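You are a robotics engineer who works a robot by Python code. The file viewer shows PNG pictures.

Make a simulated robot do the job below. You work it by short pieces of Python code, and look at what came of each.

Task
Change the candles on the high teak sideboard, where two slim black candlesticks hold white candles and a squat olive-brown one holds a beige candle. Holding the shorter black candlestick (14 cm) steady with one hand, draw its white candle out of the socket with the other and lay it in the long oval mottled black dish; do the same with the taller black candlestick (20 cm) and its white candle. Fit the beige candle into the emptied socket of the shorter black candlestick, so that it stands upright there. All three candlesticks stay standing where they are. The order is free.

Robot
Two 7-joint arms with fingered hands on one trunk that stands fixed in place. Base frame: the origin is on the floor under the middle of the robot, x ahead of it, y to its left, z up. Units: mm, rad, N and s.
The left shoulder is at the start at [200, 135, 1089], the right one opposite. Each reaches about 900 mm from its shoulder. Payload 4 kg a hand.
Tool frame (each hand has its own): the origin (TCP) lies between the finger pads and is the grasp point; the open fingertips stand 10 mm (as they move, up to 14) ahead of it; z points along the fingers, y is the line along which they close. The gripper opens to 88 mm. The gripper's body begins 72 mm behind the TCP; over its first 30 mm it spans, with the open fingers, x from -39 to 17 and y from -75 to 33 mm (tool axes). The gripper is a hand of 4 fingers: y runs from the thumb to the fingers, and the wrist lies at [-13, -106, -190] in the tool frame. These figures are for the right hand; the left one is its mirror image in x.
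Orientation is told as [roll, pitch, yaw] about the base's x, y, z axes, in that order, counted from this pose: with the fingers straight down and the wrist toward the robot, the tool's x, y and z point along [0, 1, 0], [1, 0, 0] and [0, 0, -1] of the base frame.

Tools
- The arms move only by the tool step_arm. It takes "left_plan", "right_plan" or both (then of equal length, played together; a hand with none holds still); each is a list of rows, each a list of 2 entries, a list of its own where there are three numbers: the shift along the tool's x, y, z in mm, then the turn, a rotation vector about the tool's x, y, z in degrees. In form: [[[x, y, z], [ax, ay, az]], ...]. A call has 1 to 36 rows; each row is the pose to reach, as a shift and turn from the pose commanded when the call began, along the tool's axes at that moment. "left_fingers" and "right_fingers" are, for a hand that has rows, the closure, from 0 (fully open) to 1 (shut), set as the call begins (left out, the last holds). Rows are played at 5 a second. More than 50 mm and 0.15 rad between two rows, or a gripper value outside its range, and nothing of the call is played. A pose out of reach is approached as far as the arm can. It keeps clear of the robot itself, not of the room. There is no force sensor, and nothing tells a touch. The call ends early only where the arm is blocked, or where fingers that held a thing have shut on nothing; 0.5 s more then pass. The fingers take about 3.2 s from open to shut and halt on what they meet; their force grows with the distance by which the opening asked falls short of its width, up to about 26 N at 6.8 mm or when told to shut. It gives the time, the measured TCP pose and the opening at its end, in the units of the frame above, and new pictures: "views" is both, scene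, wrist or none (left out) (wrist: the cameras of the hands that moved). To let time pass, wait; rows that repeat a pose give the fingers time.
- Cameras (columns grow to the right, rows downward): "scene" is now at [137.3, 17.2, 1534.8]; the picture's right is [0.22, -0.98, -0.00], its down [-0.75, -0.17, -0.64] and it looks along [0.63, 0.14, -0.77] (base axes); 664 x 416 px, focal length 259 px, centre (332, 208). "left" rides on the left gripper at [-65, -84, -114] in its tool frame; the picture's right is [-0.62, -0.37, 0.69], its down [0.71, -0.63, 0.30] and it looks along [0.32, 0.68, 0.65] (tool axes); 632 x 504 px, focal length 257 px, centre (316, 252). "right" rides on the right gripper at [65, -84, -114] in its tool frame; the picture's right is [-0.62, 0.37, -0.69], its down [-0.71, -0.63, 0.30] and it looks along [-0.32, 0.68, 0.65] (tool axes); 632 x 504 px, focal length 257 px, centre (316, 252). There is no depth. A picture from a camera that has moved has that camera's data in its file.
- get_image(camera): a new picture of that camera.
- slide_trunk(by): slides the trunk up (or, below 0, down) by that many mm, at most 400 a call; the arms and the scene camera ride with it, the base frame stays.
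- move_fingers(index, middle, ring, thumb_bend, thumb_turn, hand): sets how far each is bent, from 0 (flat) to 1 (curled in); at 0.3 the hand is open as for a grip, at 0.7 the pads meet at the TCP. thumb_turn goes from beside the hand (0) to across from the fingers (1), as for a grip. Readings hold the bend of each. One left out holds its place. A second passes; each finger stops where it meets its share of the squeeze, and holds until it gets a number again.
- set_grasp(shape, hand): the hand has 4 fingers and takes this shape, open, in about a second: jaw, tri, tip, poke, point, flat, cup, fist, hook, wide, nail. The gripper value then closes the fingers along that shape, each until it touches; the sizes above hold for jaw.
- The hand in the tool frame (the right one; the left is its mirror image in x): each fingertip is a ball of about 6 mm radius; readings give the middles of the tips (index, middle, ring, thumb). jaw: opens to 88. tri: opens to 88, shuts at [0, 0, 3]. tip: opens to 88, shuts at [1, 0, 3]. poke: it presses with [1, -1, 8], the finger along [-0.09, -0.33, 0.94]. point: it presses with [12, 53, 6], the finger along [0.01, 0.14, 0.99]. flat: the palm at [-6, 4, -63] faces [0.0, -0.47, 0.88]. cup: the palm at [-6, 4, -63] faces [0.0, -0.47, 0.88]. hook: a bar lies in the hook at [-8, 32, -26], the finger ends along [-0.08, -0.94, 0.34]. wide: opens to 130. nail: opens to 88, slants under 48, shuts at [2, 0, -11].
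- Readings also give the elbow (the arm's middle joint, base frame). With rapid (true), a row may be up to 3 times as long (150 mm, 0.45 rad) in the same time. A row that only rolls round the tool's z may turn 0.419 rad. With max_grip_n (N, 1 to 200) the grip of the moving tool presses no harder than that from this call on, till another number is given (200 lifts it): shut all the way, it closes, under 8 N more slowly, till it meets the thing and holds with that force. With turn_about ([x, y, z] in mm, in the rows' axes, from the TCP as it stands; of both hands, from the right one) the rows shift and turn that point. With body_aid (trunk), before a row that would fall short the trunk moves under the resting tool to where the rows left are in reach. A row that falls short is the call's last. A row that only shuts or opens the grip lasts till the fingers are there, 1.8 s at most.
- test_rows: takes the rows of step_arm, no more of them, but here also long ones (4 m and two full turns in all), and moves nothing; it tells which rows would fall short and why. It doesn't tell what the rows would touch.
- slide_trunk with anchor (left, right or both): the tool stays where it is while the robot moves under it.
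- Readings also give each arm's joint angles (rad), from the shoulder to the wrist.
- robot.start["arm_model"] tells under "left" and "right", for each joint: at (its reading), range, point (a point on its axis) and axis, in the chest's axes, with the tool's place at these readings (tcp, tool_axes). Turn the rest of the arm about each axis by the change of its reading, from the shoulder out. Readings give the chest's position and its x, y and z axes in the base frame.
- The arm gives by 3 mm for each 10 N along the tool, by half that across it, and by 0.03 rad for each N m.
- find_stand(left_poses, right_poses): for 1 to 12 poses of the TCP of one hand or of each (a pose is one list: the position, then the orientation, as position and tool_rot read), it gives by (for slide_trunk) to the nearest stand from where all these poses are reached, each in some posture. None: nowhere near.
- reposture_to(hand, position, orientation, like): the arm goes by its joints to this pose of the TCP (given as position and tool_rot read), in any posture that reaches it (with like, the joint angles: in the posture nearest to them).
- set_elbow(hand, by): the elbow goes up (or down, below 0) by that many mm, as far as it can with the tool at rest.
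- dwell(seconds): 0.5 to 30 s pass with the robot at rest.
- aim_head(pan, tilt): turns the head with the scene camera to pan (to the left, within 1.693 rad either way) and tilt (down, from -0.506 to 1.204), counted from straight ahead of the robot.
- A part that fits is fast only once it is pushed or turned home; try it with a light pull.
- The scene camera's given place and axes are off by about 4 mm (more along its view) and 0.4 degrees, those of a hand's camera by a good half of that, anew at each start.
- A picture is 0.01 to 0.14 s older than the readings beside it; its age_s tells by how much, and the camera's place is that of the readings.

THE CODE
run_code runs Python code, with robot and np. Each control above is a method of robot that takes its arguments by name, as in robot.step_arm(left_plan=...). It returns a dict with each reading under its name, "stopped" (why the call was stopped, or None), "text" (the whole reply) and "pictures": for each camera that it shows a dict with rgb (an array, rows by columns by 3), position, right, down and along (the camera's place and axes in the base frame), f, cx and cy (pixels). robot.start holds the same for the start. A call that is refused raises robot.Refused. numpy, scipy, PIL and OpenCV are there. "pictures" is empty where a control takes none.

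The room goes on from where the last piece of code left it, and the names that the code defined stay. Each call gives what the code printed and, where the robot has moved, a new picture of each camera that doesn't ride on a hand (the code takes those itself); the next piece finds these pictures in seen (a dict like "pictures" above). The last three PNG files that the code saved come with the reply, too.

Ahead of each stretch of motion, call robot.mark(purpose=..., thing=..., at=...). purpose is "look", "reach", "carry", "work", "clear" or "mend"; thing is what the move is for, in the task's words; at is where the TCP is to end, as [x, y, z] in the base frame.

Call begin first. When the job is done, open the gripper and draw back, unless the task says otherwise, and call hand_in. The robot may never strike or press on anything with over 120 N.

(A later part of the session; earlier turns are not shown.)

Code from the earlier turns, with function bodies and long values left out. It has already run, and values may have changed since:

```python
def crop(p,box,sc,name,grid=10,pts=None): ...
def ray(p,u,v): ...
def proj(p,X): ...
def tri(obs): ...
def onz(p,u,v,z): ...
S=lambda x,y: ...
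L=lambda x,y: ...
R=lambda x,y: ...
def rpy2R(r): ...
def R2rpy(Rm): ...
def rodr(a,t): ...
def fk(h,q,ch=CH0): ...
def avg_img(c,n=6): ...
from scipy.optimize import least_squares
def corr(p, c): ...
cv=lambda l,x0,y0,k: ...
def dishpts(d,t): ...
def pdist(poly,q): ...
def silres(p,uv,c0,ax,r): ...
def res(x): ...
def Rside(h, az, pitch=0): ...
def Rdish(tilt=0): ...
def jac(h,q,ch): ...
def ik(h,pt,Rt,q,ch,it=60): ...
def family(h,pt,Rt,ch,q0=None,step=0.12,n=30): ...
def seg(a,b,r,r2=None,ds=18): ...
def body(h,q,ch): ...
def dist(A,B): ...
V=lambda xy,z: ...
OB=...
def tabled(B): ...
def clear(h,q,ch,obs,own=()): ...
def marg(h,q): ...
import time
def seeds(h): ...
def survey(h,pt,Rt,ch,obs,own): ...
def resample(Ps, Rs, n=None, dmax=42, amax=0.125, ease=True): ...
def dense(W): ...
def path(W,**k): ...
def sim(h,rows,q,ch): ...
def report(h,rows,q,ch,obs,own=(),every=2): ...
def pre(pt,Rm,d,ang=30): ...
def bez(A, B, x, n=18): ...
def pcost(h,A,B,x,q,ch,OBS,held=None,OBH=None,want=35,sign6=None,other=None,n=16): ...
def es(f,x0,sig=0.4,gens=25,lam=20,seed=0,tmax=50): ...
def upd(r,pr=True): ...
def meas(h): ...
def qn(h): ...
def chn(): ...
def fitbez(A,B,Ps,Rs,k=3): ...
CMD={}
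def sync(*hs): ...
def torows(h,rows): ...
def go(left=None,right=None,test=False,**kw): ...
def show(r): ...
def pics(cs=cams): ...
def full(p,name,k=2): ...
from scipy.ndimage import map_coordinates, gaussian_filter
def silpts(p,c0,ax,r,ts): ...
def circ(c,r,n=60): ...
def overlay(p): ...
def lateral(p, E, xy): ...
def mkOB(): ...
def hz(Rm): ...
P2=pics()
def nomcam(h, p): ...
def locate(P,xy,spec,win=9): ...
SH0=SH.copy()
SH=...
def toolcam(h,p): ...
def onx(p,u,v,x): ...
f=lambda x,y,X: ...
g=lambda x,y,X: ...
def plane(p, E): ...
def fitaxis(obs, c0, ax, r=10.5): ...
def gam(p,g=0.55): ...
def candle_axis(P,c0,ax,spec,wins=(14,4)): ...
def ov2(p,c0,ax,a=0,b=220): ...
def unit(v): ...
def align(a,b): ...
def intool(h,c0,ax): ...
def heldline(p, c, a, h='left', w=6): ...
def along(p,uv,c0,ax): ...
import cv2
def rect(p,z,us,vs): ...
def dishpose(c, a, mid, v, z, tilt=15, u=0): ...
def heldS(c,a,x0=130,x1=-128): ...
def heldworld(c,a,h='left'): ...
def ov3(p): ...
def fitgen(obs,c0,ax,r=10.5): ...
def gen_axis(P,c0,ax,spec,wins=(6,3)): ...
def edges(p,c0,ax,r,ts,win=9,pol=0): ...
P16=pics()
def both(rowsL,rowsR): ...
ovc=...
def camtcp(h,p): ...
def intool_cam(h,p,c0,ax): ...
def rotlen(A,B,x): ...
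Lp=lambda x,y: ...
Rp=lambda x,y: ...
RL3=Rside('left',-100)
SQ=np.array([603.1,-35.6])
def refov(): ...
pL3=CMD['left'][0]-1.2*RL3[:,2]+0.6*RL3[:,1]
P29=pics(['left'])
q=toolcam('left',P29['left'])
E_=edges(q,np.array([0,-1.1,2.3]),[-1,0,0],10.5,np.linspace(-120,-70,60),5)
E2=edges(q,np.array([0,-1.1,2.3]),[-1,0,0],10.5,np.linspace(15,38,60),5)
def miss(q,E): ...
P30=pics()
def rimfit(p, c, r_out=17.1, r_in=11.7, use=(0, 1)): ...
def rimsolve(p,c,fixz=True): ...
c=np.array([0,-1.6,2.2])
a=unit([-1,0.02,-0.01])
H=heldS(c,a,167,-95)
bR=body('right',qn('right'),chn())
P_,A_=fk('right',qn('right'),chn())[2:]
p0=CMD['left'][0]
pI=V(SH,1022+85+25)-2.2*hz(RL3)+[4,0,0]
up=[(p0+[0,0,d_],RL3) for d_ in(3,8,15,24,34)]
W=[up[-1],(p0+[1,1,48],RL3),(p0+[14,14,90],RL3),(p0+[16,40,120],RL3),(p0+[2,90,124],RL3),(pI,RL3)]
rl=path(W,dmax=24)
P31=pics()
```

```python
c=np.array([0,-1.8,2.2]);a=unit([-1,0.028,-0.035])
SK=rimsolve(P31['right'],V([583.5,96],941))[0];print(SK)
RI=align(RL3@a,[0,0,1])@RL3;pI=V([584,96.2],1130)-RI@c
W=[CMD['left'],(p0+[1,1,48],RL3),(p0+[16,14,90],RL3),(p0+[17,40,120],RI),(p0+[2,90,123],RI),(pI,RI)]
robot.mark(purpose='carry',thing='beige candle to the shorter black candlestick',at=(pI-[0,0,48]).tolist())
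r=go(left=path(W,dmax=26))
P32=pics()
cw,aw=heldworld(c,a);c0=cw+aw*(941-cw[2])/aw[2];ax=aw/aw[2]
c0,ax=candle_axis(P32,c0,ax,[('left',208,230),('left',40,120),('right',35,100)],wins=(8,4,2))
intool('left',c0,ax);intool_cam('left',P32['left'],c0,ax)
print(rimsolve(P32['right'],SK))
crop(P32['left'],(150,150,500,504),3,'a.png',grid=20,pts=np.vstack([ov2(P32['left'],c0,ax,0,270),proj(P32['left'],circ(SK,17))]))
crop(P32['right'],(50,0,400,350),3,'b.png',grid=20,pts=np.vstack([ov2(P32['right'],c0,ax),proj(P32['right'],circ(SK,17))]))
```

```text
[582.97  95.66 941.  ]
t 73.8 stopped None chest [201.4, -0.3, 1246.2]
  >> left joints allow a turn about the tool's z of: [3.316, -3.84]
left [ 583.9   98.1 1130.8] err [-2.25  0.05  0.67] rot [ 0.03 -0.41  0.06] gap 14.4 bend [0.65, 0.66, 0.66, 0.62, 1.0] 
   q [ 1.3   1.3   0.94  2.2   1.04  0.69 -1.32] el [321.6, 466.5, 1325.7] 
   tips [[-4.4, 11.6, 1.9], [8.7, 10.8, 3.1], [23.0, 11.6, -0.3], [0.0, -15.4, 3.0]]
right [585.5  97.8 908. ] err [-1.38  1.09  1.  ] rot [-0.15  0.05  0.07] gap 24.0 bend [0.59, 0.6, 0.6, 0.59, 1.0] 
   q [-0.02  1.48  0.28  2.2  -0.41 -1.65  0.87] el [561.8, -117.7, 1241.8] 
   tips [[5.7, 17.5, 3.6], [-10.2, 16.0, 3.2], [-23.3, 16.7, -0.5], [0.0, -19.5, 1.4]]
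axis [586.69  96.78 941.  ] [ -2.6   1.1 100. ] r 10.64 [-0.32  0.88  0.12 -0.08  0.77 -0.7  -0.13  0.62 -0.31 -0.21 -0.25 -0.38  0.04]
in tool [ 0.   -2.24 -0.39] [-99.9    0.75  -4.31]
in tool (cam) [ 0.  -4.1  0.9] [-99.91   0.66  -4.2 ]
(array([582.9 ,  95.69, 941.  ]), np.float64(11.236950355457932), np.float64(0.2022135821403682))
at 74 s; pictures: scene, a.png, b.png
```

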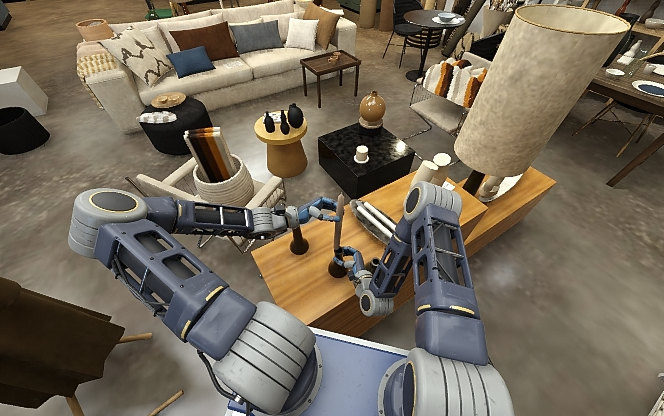

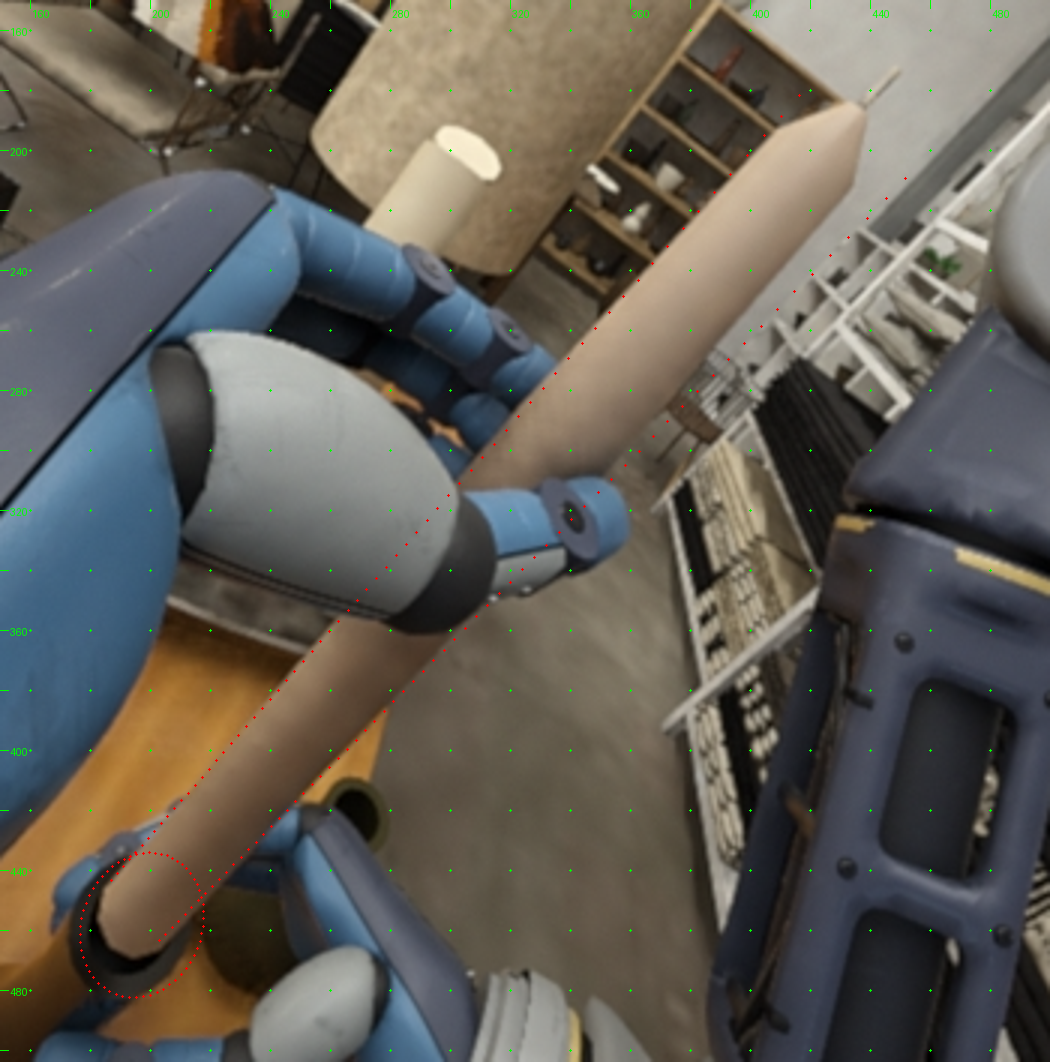

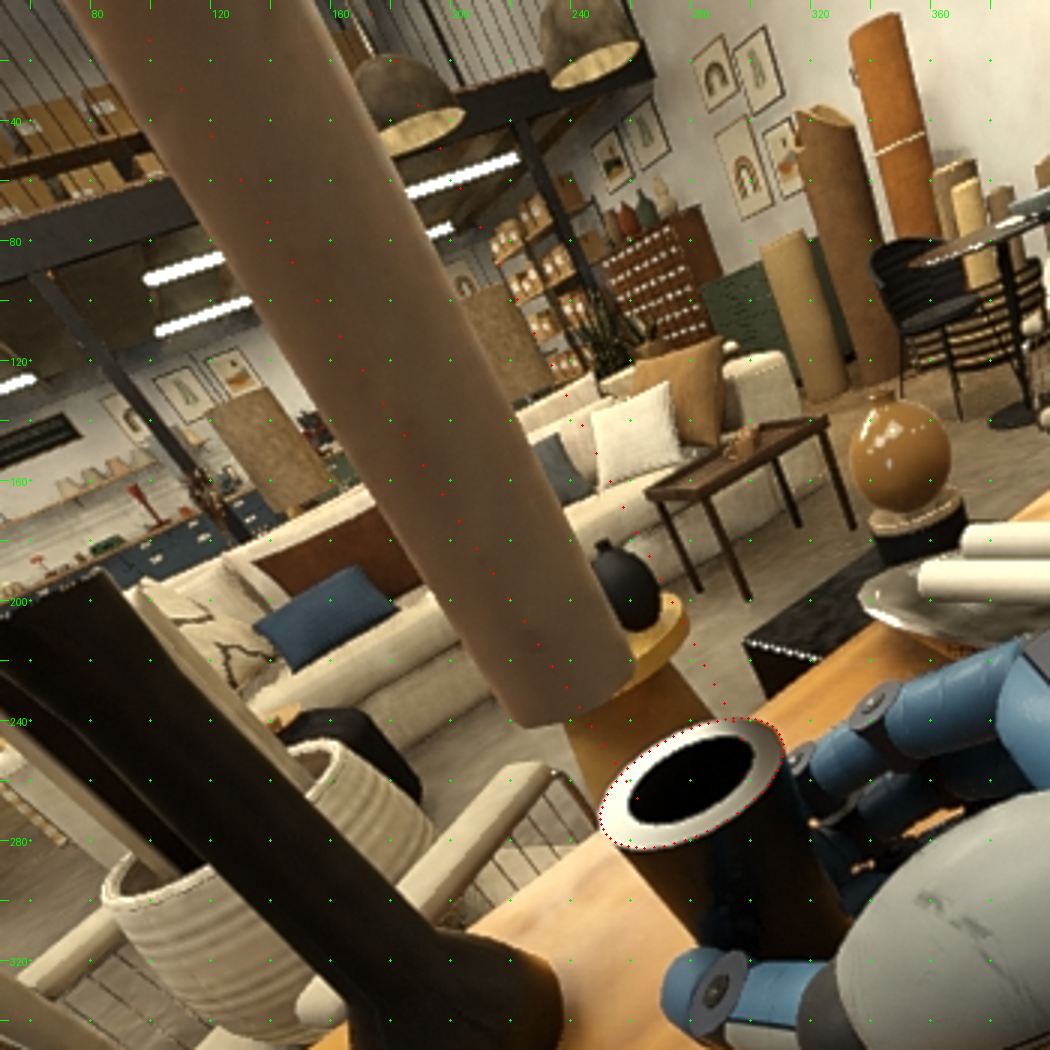

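```python
ER=cv([(503,703),(250,300),(630,650),(440,270)],50,0,3);EL=cv([(190,798),(320,640),(245,862),(390,700)],150,150,3)
c0,ax,_,_=fitaxis([(P32['left'],EL),(P32['right'],ER)],c0,ax)
c0,ax=candle_axis(P32,c0,ax,[('left',205,222),('left',50,120),('right',35,100)],wins=(3,2))
intool('left',c0,ax);intool_cam('left',P32['left'],c0,ax)
tipuv=(150+865/3,150+105/3)
print('tip miss',silres(P32['left'],tipuv,c0,ax,0),'tip t',along(P32['left'],tipuv,c0,ax),'foot t',along(P32['right'],(50+573/3,692/3),c0,ax))
crop(gam(P32['left']),(160,415,240,495),12,'a.png',grid=20,pts=np.vstack([ov2(P32['left'],c0,ax,0,270),proj(P32['left'],circ(SK,17.1))]))
crop(P32['left'],(150,150,500,504),3,'b.png',grid=20,pts=np.vstack([ov2(P32['left'],c0,ax,0,270),proj(P32['left'],circ(SK,17))]))
crop(P32['right'],(50,0,400,350),3,'c.png',grid=20,pts=np.vstack([ov2(P32['right'],c0,ax),proj(P32['right'],circ(SK,17))]))
```

```text
axis [580.82 106.23 941.  ] [  1.22  -3.79 100.  ] r 10.31 [ 0.19 -1.03 -0.56 -0.47 -0.04 -0.18 -0.03  0.19  0.57  0.33  0.35  0.69 -0.06]
in tool [ 0.   -0.91 -0.79] [-99.86   5.36  -0.15]
in tool (cam) [ 0.   -2.82  0.46] [-99.86   5.27  -0.03]
tip miss 0.509270586186988 tip t 273.7056897244123 foot t 22.383082878376875
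at 74 s; pictures: a.png, b.png, c.png
```

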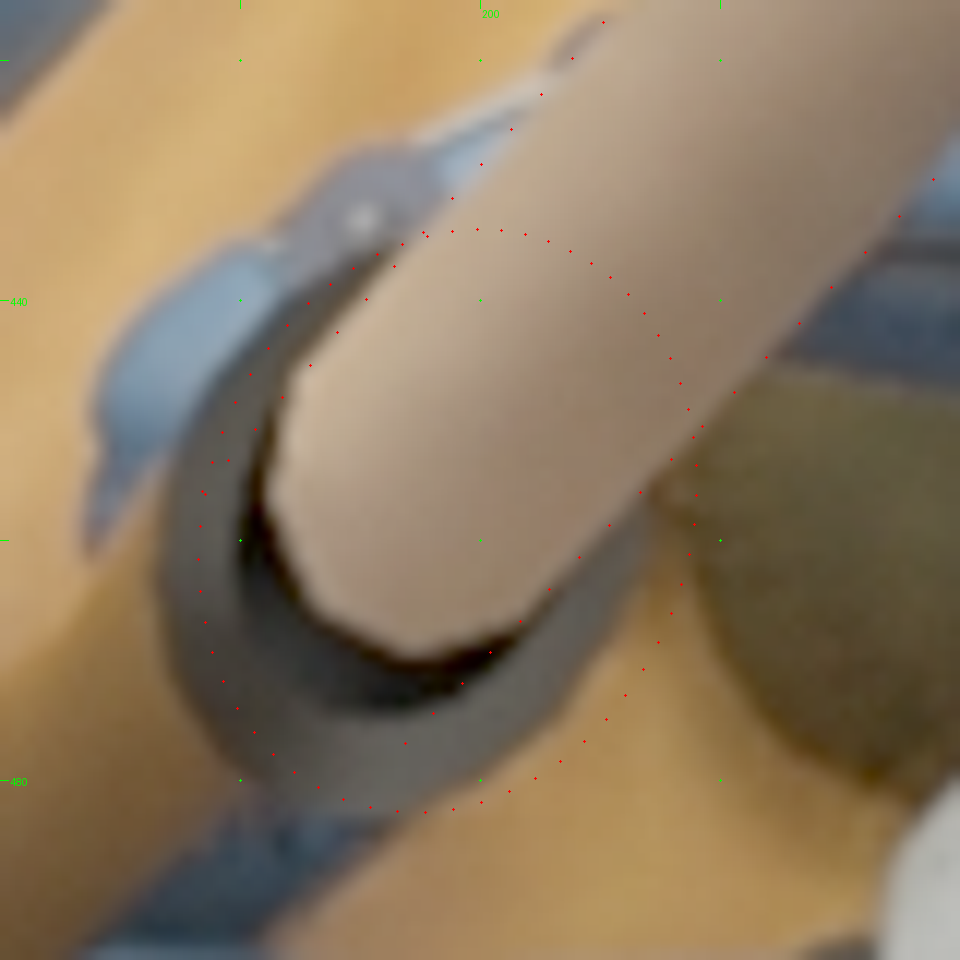

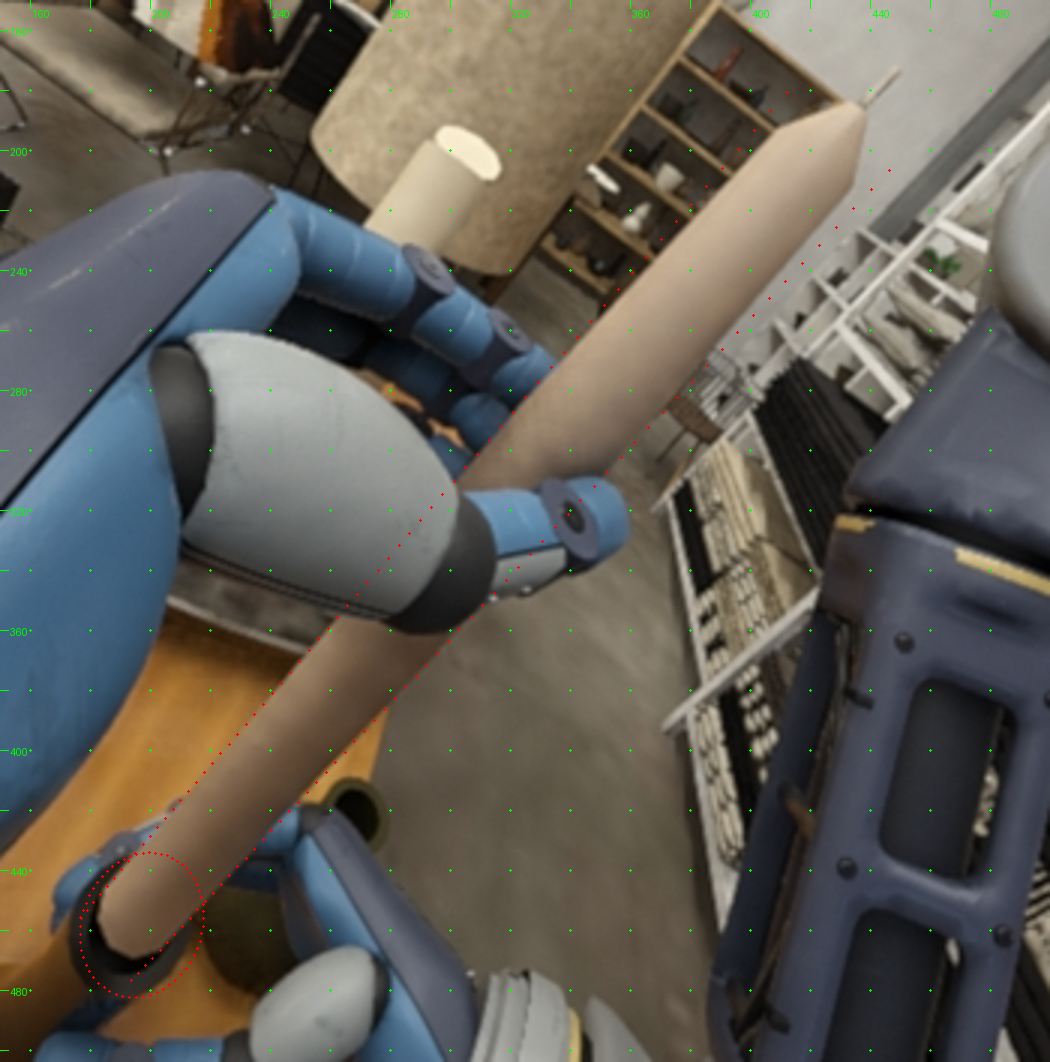

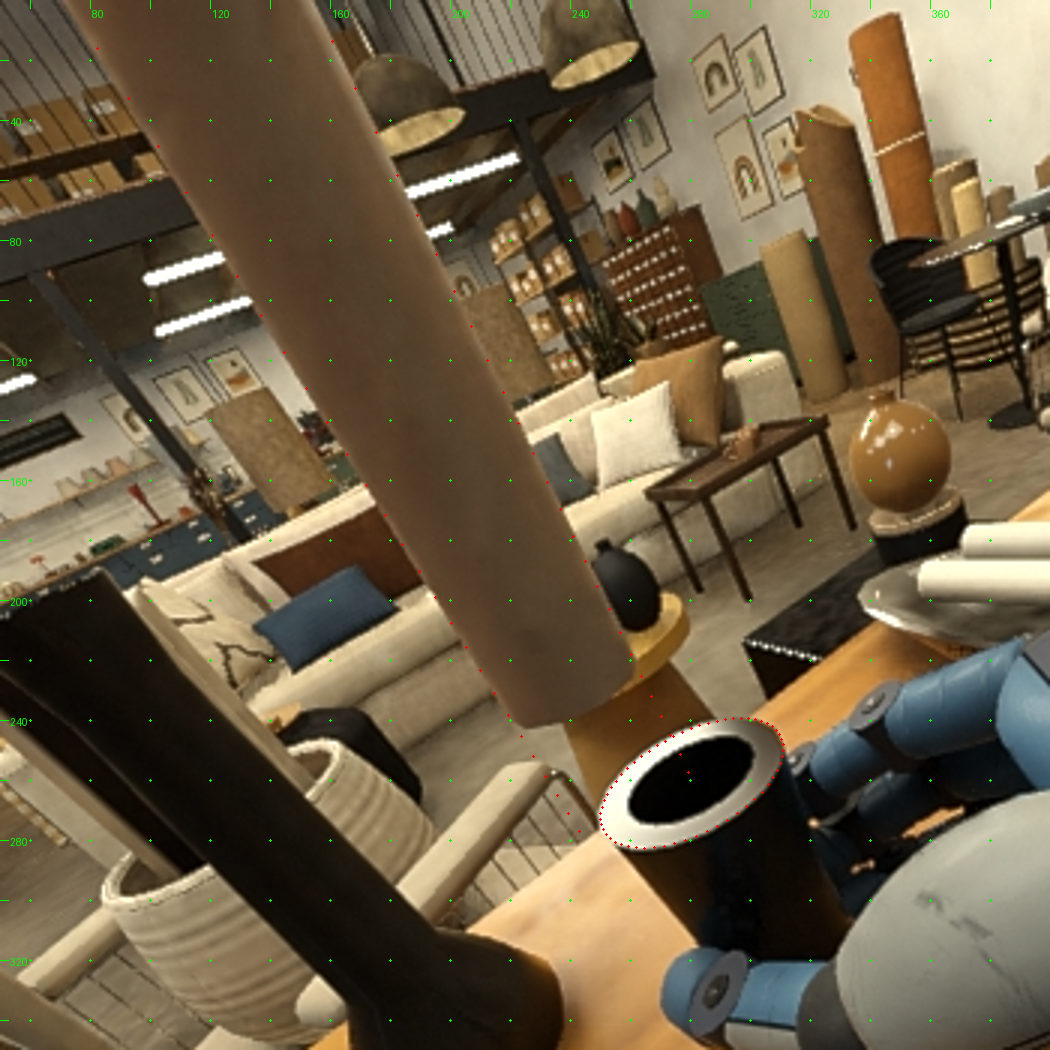

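```python
def lat_z(p,uv,xy):
    o,d=ray(p,*uv);d2=unit(d[:2]);nn=np.array([-d2[1],d2[0]]);t=((xy-o[:2])@d2)/np.linalg.norm(d[:2])
    return (o[:2]-xy)@nn,o[2]+t*d[2],nn
def rimpts(p,uvs,z=941,rad=17.1):
    X=np.array([onz(p,*uv,z)[:2] for uv in uvs]);so=least_squares(lambda y:np.linalg.norm(X-y,axis=1)-rad,SK[:2]);print('rim',so.x,so.fun);return so.x
def relpose(P,rimL,footL,tipL,c0,ax,span):
    rimR=rimsolve(P['right'],SK)[0][:2]
    E=edges(P['right'],c0,ax,10.5,np.linspace(*span,60),3);o=[lat_z(P['right'],uv,rimR) for uv in E]
    def line(a_,b_): k=(b_[0]-a_[0])/(b_[1]-a_[1]);return np.array([a_[0]+k*(941-a_[1]),k])
    lr=(line(o[0],o[1])+line(o[2],o[3]))/2;nr=unit(o[0][2]+o[2][2])
    o=[lat_z(P['left'],uv,rimL) for uv in footL];t_=lat_z(P['left'],tipL,rimL)
    zf=941+np.mean([along(P['left'],uv,c0,ax) for uv in footL])
    ll=line(((o[0][0]+o[1][0])/2,zf),t_);nl=t_[2]
    M=np.array([nr,nl]);off=np.linalg.solve(M,[lr[0],ll[0]]);sl=np.linalg.solve(M,[lr[1],ll[1]])
    print('right',lr*[1,100],'left',ll*[1,100],'wL',round(abs(o[0][0]-o[1][0]),1),'offset',off,'slope%',sl*100);return off,sl
rimL=rimpts(P32['left'],cv([(300,290),(200,410),(160,560),(185,690),(260,785),(370,818),(480,782),(580,685),(645,555)],160,415,12))
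off,sl=relpose(P32,rimL,cv([(305,362),(625,510)],160,415,12),tipuv,c0,ax,(35,100))
Q_=align([sl[0],sl[1],1],[0,0,1])
tg=(c0-np.r_[off,0]-[0,0,17.5]+Q_@(CMD['left'][0]-c0),Q_@CMD['left'][1])
mid=(tg[0]+[0,0,9],tg[1])
r=go(left=path([CMD['left'],mid,tg],n=5))
P33=pics()
c0=V(SK[:2]+[1,0.5],941);ax=np.array([0,0,1.])
crop(gam(P33['left']),(160,415,240,495),12,'a.png',grid=20)
crop(P33['left'],(400,160,460,220),10,'b.png',grid=20,pts=[tipuv])
crop(P33['right'],(150,100,350,320),5,'c.png',grid=20,pts=np.vstack([ov2(P33['right'],SK,ax),proj(P33['right'],circ(SK,17))]))
```

```text
rim [583.96  98.22] [-0.74 -0.59 -0.27 -0.1   0.16  0.16 -0.32 -0.87 -0.52]
right [ 9.78 -3.44] left [ 1.14 -0.92] wL 22.8 offset [-3.38  9.41] slope% [ 0.74 -3.59]
t 75.0 stopped None chest [201.4, -0.3, 1246.2]
  >> left joints allow a turn about the tool's z of: [3.142, -3.84]
left [ 586.6   95.5 1113.7] err [-1.52  0.07  0.87] rot [-0.16 -0.18  0.04] gap 14.4 bend [0.65, 0.66, 0.66, 0.62, 1.0] 
   q [ 1.28  1.37  0.91  2.16  1.02  0.71 -1.35] el [325.8, 469.7, 1297.7] 
   tips [[-4.4, 11.6, 1.9], [8.7, 10.8, 3.1], [23.0, 11.6, -0.3], [0.0, -15.4, 3.0]]
right [585.5  97.8 908. ] err [-1.38  1.09  1.  ] rot [-0.15  0.05  0.01] gap 24.0 bend [0.59, 0.6, 0.6, 0.59, 1.0] 
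   q [-0.02  1.48  0.28  2.2  -0.41 -1.65  0.87] el [561.8, -117.7, 1241.8] 
   tips [[5.7, 17.5, 3.6], [-10.2, 16.0, 3.2], [-23.3, 16.7, -0.5], [0.0, -19.5, 1.4]]
at 75 s; pictures: scene, a.png, b.png, c.png
```

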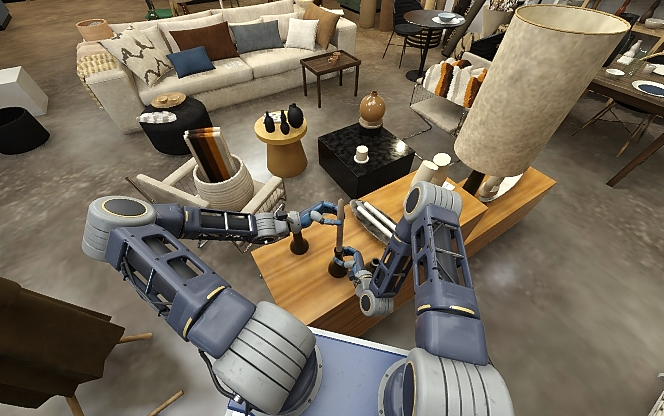

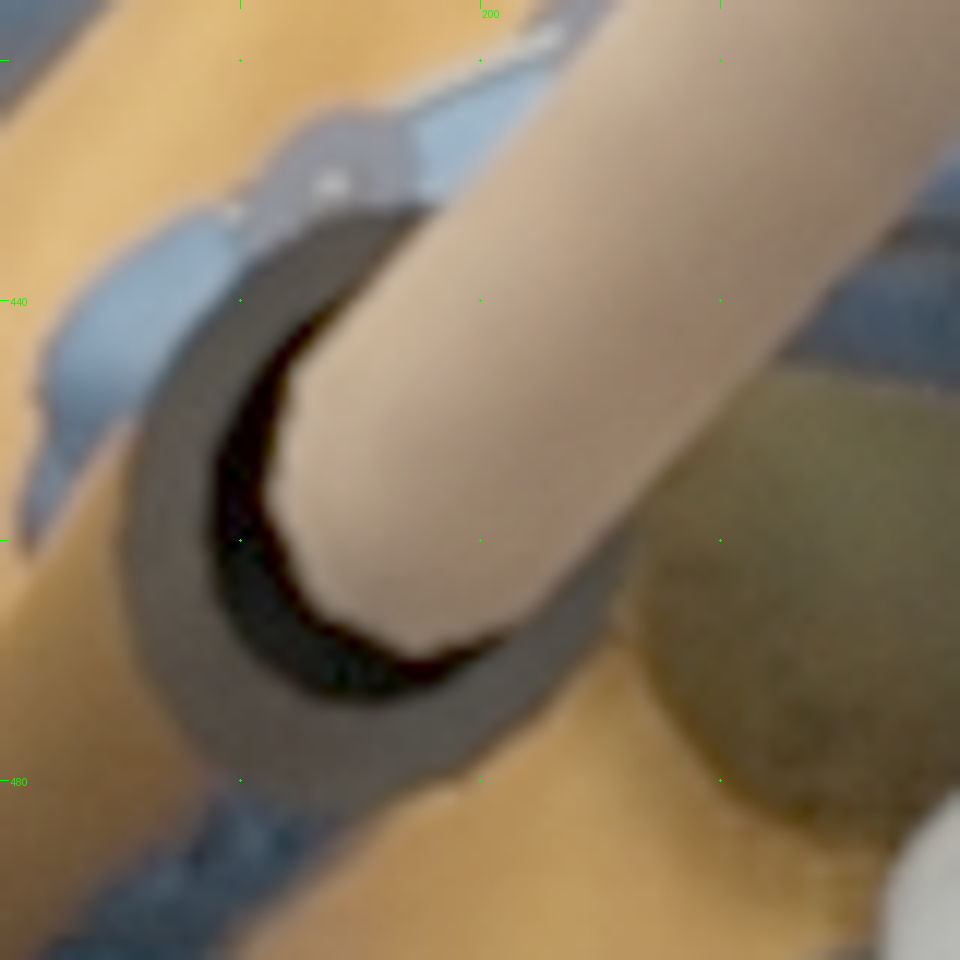

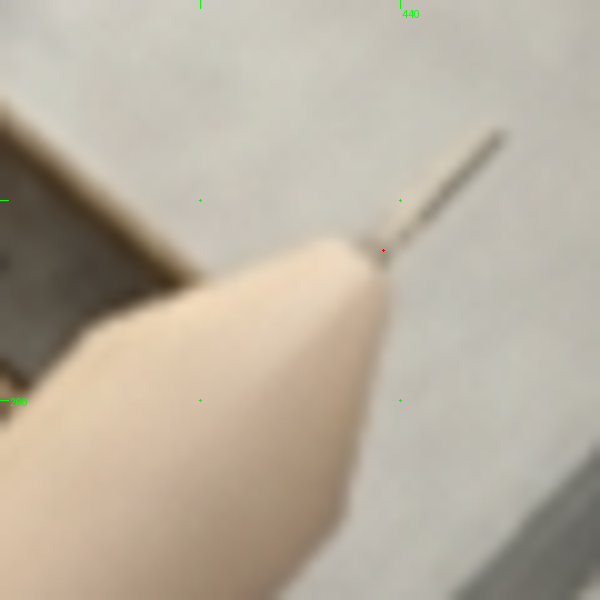

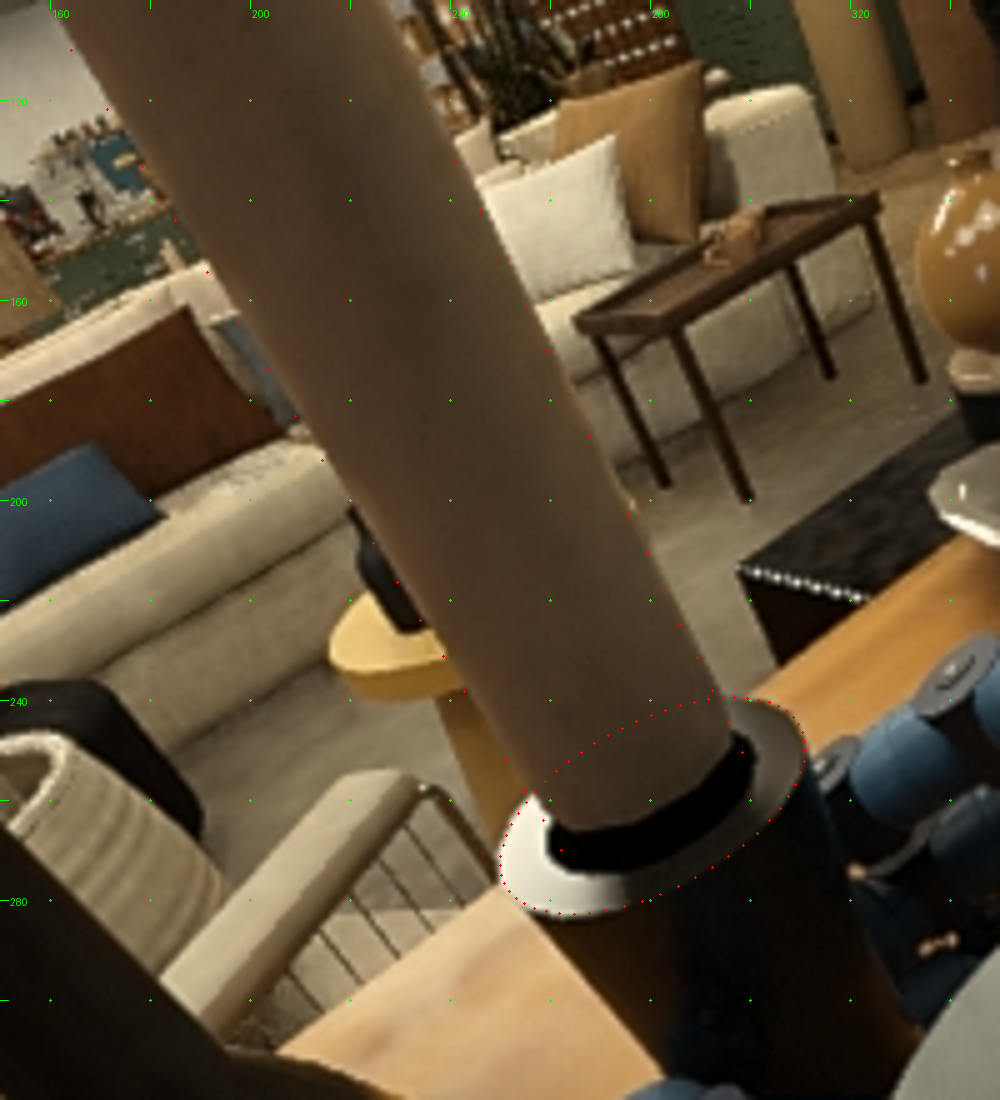

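```python
rimL=rimpts(P33['left'],cv([(400,205),(300,225),(200,320),(135,430),(115,550),(135,670),(210,780),(330,822),(450,785),(560,690),(630,570)],160,415,12))
rimLi=rimpts(P33['left'],cv([(320,310),(245,390),(210,500),(222,610),(280,680),(370,705),(460,678)],160,415,12),rad=11.5)
tipuv=(437.5,185.3)
off,sl=relpose(P33,(rimL+rimLi)/2,cv([(305,362),(622,510)],160,415,12),tipuv,c0,ax,(15,85))
print('foot t',along(P33['right'],(150+642/5,100+775/5),SK,ax))
```

```text
rim [583.38  98.87] [-0.52 -0.06 -0.67 -0.32 -0.25 -0.05  0.24  0.09 -0.59 -0.86 -0.29]
rim [583.38  98.88] [ 0.18 -0.04 -0.14  0.13  0.04 -0.04  0.09]
right [-0.38 -0.03] left [-0.92  0.36] wL 20.8 offset [-0.65 -0.76] slope% [0.33 0.14]
foot t 2.780843288405328
at 75 s; pictures: none, as the robot has not moved
```

```python
def shift(pa,pb,box):
    A_=cv2.cvtColor(pa['rgb'],cv2.COLOR_RGB2LAB).astype(np.float32);B_=cv2.cvtColor(pb['rgb'],cv2.COLOR_RGB2LAB).astype(np.float32);m=14
    Rr=cv2.matchTemplate(B_[box[1]-m:box[3]+m,box[0]-m:box[2]+m],A_[box[1]:box[3],box[0]:box[2]],cv2.TM_CCOEFF_NORMED)
    i,j=np.unravel_index(Rr.argmax(),Rr.shape);return np.array([j-m,i-m]),Rr.max()
p,RI=CMD['left'];pS=p-np.r_[off,0]
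robot.mark(purpose='work',thing='beige candle into the socket of the shorter black candlestick',at=(pS-[0,0,30]).tolist())
r=go(left=[(pS-[0,0,d_],RI) for d_ in(0.5,3,7,11)])
P34=pics(['left','right']);d_,sc=shift(P33['left'],P34['left'],(425,170,452,202));print(d_,sc)
if np.abs(d_).max()<=2:
    r=go(left=[(pS-[0,0,d_],RI) for d_ in(15,20,24,27,29,30)])
    P34=pics(['left','right']);print(shift(P33['left'],P34['left'],(425,170,452,202)))
crop(P34['left'],(150,150,500,504),3,'a.png',grid=20,pts=[tipuv])
crop(P34['right'],(100,0,420,460),2,'c.png',grid=20,pts=np.vstack([ov2(P34['right'],SK,ax),proj(P34['right'],circ(SK,17))]))
```

```text
t 76.0 stopped None chest [201.4, -0.3, 1246.2]
  >> left joints allow a turn about the tool's z of: [3.142, -3.84]
left [ 588.2   97.7 1100.5] err [-0.57  1.52 -1.33] rot [-0.16 -0.18  0.04] gap 14.5 bend [0.65, 0.66, 0.66, 0.62, 1.0] 
   q [ 1.28  1.39  0.89  2.15  1.01  0.72 -1.36] el [329.3, 470.4, 1290.2] 
   tips [[-4.4, 11.6, 1.9], [8.7, 10.8, 3.1], [23.0, 11.6, -0.3], [0.1, -14.7, 1.4]]
right [585.5  97.8 908. ] err [-1.38  1.09  1.  ] rot [-0.15  0.05  0.01] gap 24.0 bend [0.59, 0.6, 0.6, 0.59, 1.0] 
   q [-0.02  1.48  0.28  2.2  -0.41 -1.65  0.87] el [561.8, -117.7, 1241.8] 
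   tips [[5.7, 17.5, 3.6], [-10.2, 16.0, 3.2], [-23.3, 16.7, -0.5], [0.0, -19.5, 1.4]]
[0 0] 0.96911085
t 77.6 stopped None chest [201.4, -0.3, 1246.2]
  >> left joints allow a turn about the tool's z of: [2.967, -3.84]
left [ 588.4   96.5 1082.3] err [-0.37  0.32 -0.53] rot [-0.16 -0.18  0.04] gap 15.2 bend [0.65, 0.66, 0.65, 0.62, 1.0] 
   q [ 1.26  1.43  0.86  2.12  0.99  0.72 -1.37] el [337.9, 468.8, 1272.5] 
   tips [[-4.4, 11.6, 1.9], [8.7, 10.8, 3.1], [22.0, 11.8, 0.2], [0.1, -14.7, 1.4]]
right [585.5  97.8 908. ] err [-1.38  1.09  1.  ] rot [-0.17 -0.01  0.01] gap 23.9 bend [0.59, 0.6, 0.6, 0.59, 1.0] 
   q [-0.02  1.48  0.28  2.2  -0.41 -1.65  0.87] el [561.8, -117.7, 1241.8] 
   tips [[5.1, 18.1, 3.5], [-10.2, 16.0, 3.2], [-23.3, 16.7, -0.5], [0.0, -19.5, 1.4]]
(array([1, 2]), np.float32(0.9569177))
at 78 s; pictures: scene, a.png, c.png
```

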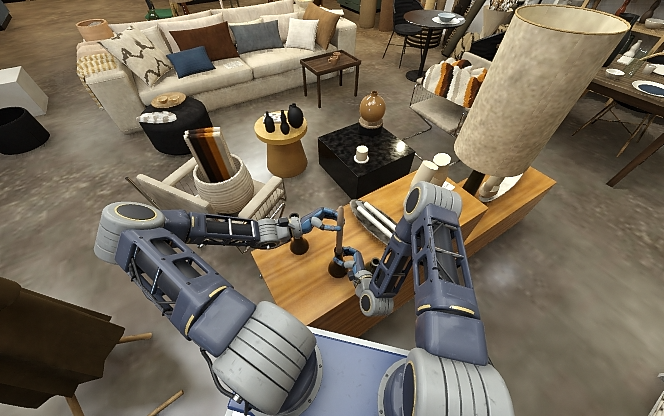

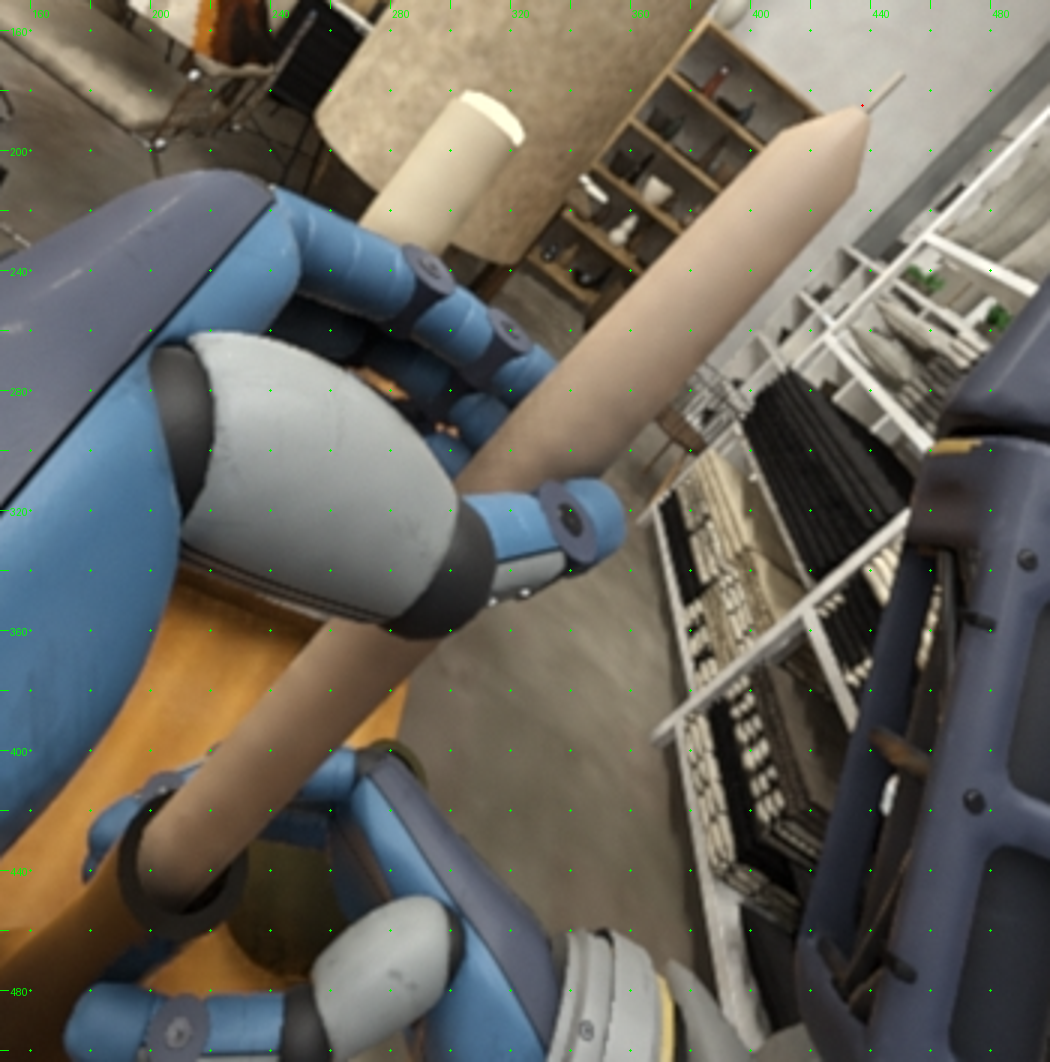

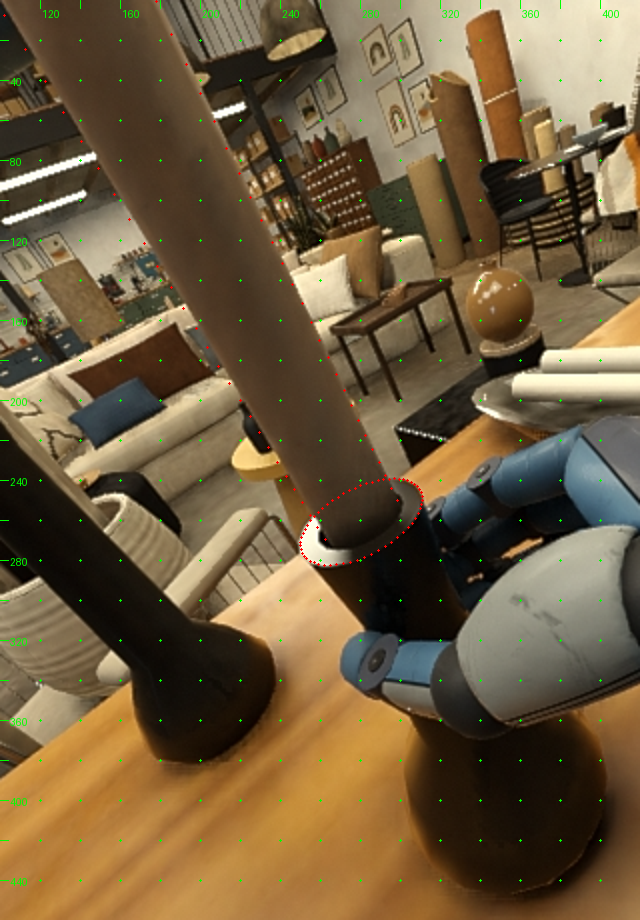

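```python
print('white seated tip z',along(P2['left'],(160+1017/3,100+60/3),V(SH0,0),[0,0,1]))
ctr=V([585,97],0)
print('beige tip z',along(P34['left'],(150+868/3,150+111/3),ctr,[0,0,1]))
r=go(left=[(pS-[0,0,d_],RI) for d_ in(31.5,33)])
P35=pics(['left','right']);d_,sc=shift(P34['left'],P35['left'],(426,172,453,204));print(d_,sc)
print('beige tip z',along(P35['left'],np.array((150+868/3,150+111/3))+d_,ctr,[0,0,1]), 'cam z',P34['left']['position'][2],P35['left']['position'][2])
print('rim shift',shift(P34['left'],P35['left'],(185,430,235,468)))
crop(P35['left'],(150,150,500,504),3,'a.png',grid=20,pts=[tipuv])
crop(P35['right'],(100,0,420,460),2,'c.png',grid=20,pts=np.vstack([ov2(P35['right'],SK,ax),proj(P35['right'],circ(SK,17))]))
```

```text
white seated tip z 1167.9620078265973
beige tip z 1165.8752509681156
t 78.4 stopped None chest [201.3, -0.3, 1246.3]
  >> left joints allow a turn about the tool's z of: [2.967, -3.84]
left [ 587.    97.  1081.1] err [-1.77  0.82  1.27] rot [-0.39 -0.19  0.03] gap 15.3 bend [0.65, 0.66, 0.65, 0.62, 1.0] 
   q [ 1.26  1.44  0.86  2.11  0.99  0.73 -1.37] el [335.9, 468.8, 1272.7] 
   tips [[-4.4, 11.6, 1.9], [8.7, 10.8, 3.1], [22.0, 11.8, 0.2], [-1.0, -15.0, 2.0]]
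right [585.5  97.8 908. ] err [-1.38  1.09  1.  ] rot [-0.17 -0.01  0.01] gap 23.9 bend [0.59, 0.6, 0.6, 0.59, 1.0] 
   q [-0.02  1.48  0.28  2.2  -0.41 -1.65  0.87] el [561.8, -117.7, 1241.8] 
   tips [[5.1, 18.1, 3.5], [-10.2, 16.0, 3.2], [-23.3, 16.7, -0.5], [0.0, -19.5, 1.4]]
[ 1 -2] 0.97496134
beige tip z 1167.0386233096344 cam z 1143.0 1142.6
rim shift (array([1, 0]), np.float32(0.98644257))
at 78 s; pictures: scene, a.png, c.png
```

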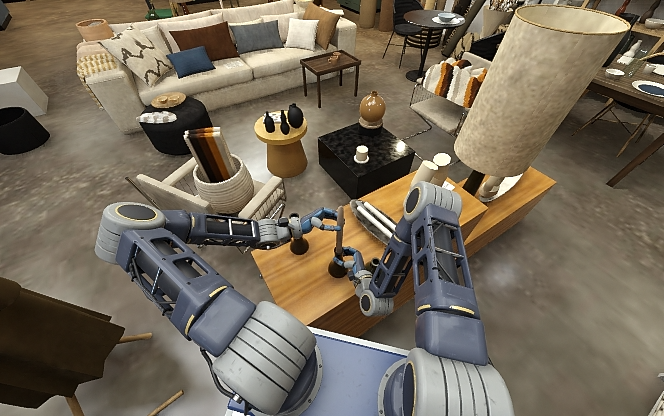

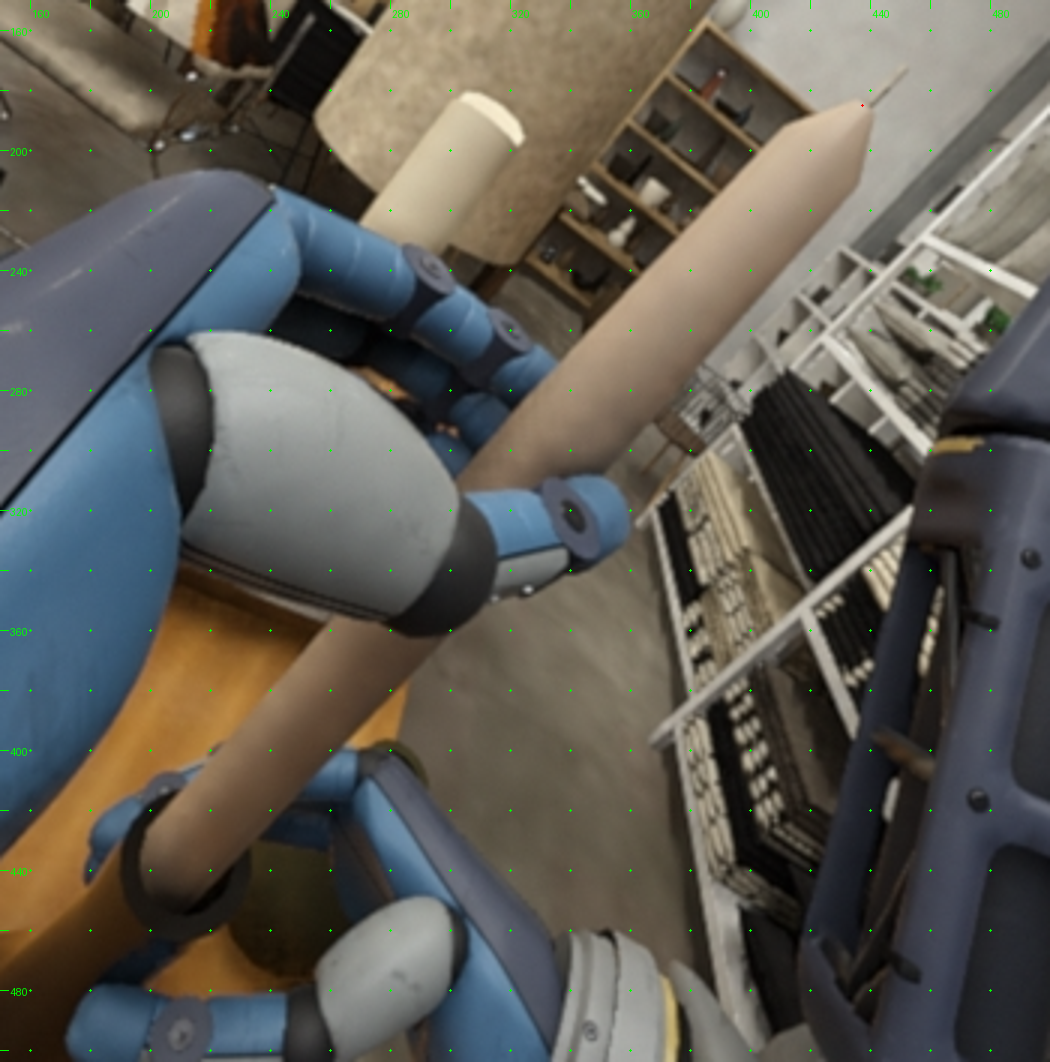

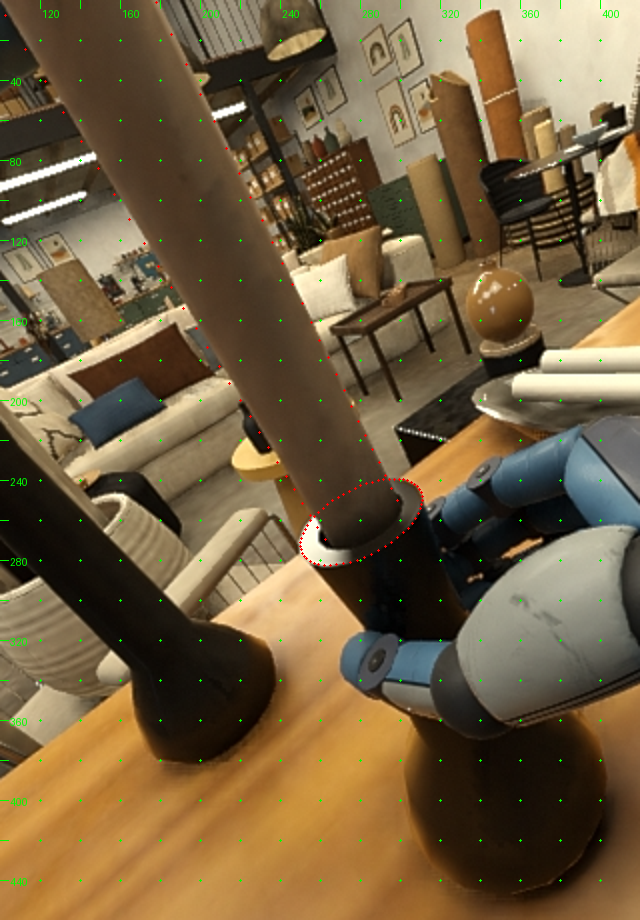

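```python
robot.mark(purpose='clear',thing='shorter black candlestick and beige candle',at=(pS-[0,0,30.5]).tolist())
r=go(left=[(pS-[0,0,30.5],RI)]*3,right=[CMD['right']]*3,right_fingers=0.15)
r=go(left=[CMD['left']],left_fingers=0.64)
time.sleep(1.5)
P36=pics()
c0,ax=candle_axis(P36,V([584.5,97],941),np.array([0,0,1.]),[('left',158,180),('left',20,75),('right',15,85)],wins=(8,3))
intool('left',c0,ax)
crop(P36['left'],(150,150,500,504),3,'a.png',grid=20,pts=ov2(P36['left'],c0,ax))
crop(P36['right'],(100,0,420,460),2,'c.png',grid=20,pts=np.vstack([ov2(P36['right'],SK,[0,0,1]),proj(P36['right'],circ(SK,17))]))
```

```text
t 79.4 stopped None chest [201.4, -0.3, 1246.2]
  >> left joints allow a turn about the tool's z of: [2.967, -3.84]
  >> right joints allow a turn about the tool's z of: [5.061, -5.061]
left [ 588.3   95.6 1083. ] err [-0.47 -0.58  0.67] rot [-0.26 -0.1   0.04] gap 15.3 bend [0.65, 0.66, 0.65, 0.62, 1.0] 
   q [ 1.26  1.43  0.86  2.12  0.99  0.72 -1.38] el [335.9, 468.8, 1272.7] 
   tips [[-4.4, 11.6, 1.9], [8.7, 10.8, 3.1], [22.0, 11.8, 0.2], [-0.9, -15.5, 1.4]]
right [585.6  98.  908. ] err [-1.28  1.29  1.  ] rot [-0.15  0.05  0.01] gap 74.2 bend [0.36, 0.38, 0.4, 0.36, 0.99] 
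   q [-0.02  1.48  0.28  2.2  -0.41 -1.65  0.87] el [561.8, -117.7, 1241.8] 
   tips [[4.5, 43.3, 4.3], [-10.3, 40.4, 3.2], [-23.1, 39.1, 1.1], [0.2, -43.6, 2.8]]
t 80.5 stopped None chest [201.4, -0.3, 1246.2]
  >> left joints allow a turn about the tool's z of: [2.967, -3.84]
left [ 588.2   95.6 1082.9] err [-0.57 -0.58  0.57] rot [-0.26 -0.1   0.04] gap 32.2 bend [0.57, 0.56, 0.56, 0.55, 1.0] 
   q [ 1.26  1.43  0.86  2.12  0.99  0.72 -1.38] el [335.9, 468.8, 1272.7] 
   tips [[-5.4, 21.1, 3.4], [9.3, 22.1, 3.4], [22.6, 22.2, 0.1], [-0.2, -22.8, 2.1]]
right [585.6  97.9 908. ] err [-1.28  1.19  1.  ] rot [-0.15  0.05  0.01] gap 72.3 bend [0.36, 0.36, 0.36, 0.38, 0.98] 
   q [-0.02  1.48  0.28  2.2  -0.41 -1.65  0.87] el [561.8, -117.7, 1241.8] 
   tips [[4.8, 43.6, 2.9], [-10.1, 42.8, 3.1], [-22.8, 43.3, 0.2], [-0.7, -43.9, 1.7]]
axis [588.2   97.63 941.  ] [ -2.41   0.23 100.  ] r 11.09 [ 1.25  1.03  0.89  0.76  0.   -1.55 -1.08  0.04 -0.55 -0.   -0.06 -0.66  0.18]
in tool [ 0.   -3.77 -1.72] [-99.98   1.99   0.51]
at 81 s; pictures: scene, a.png, c.png
```

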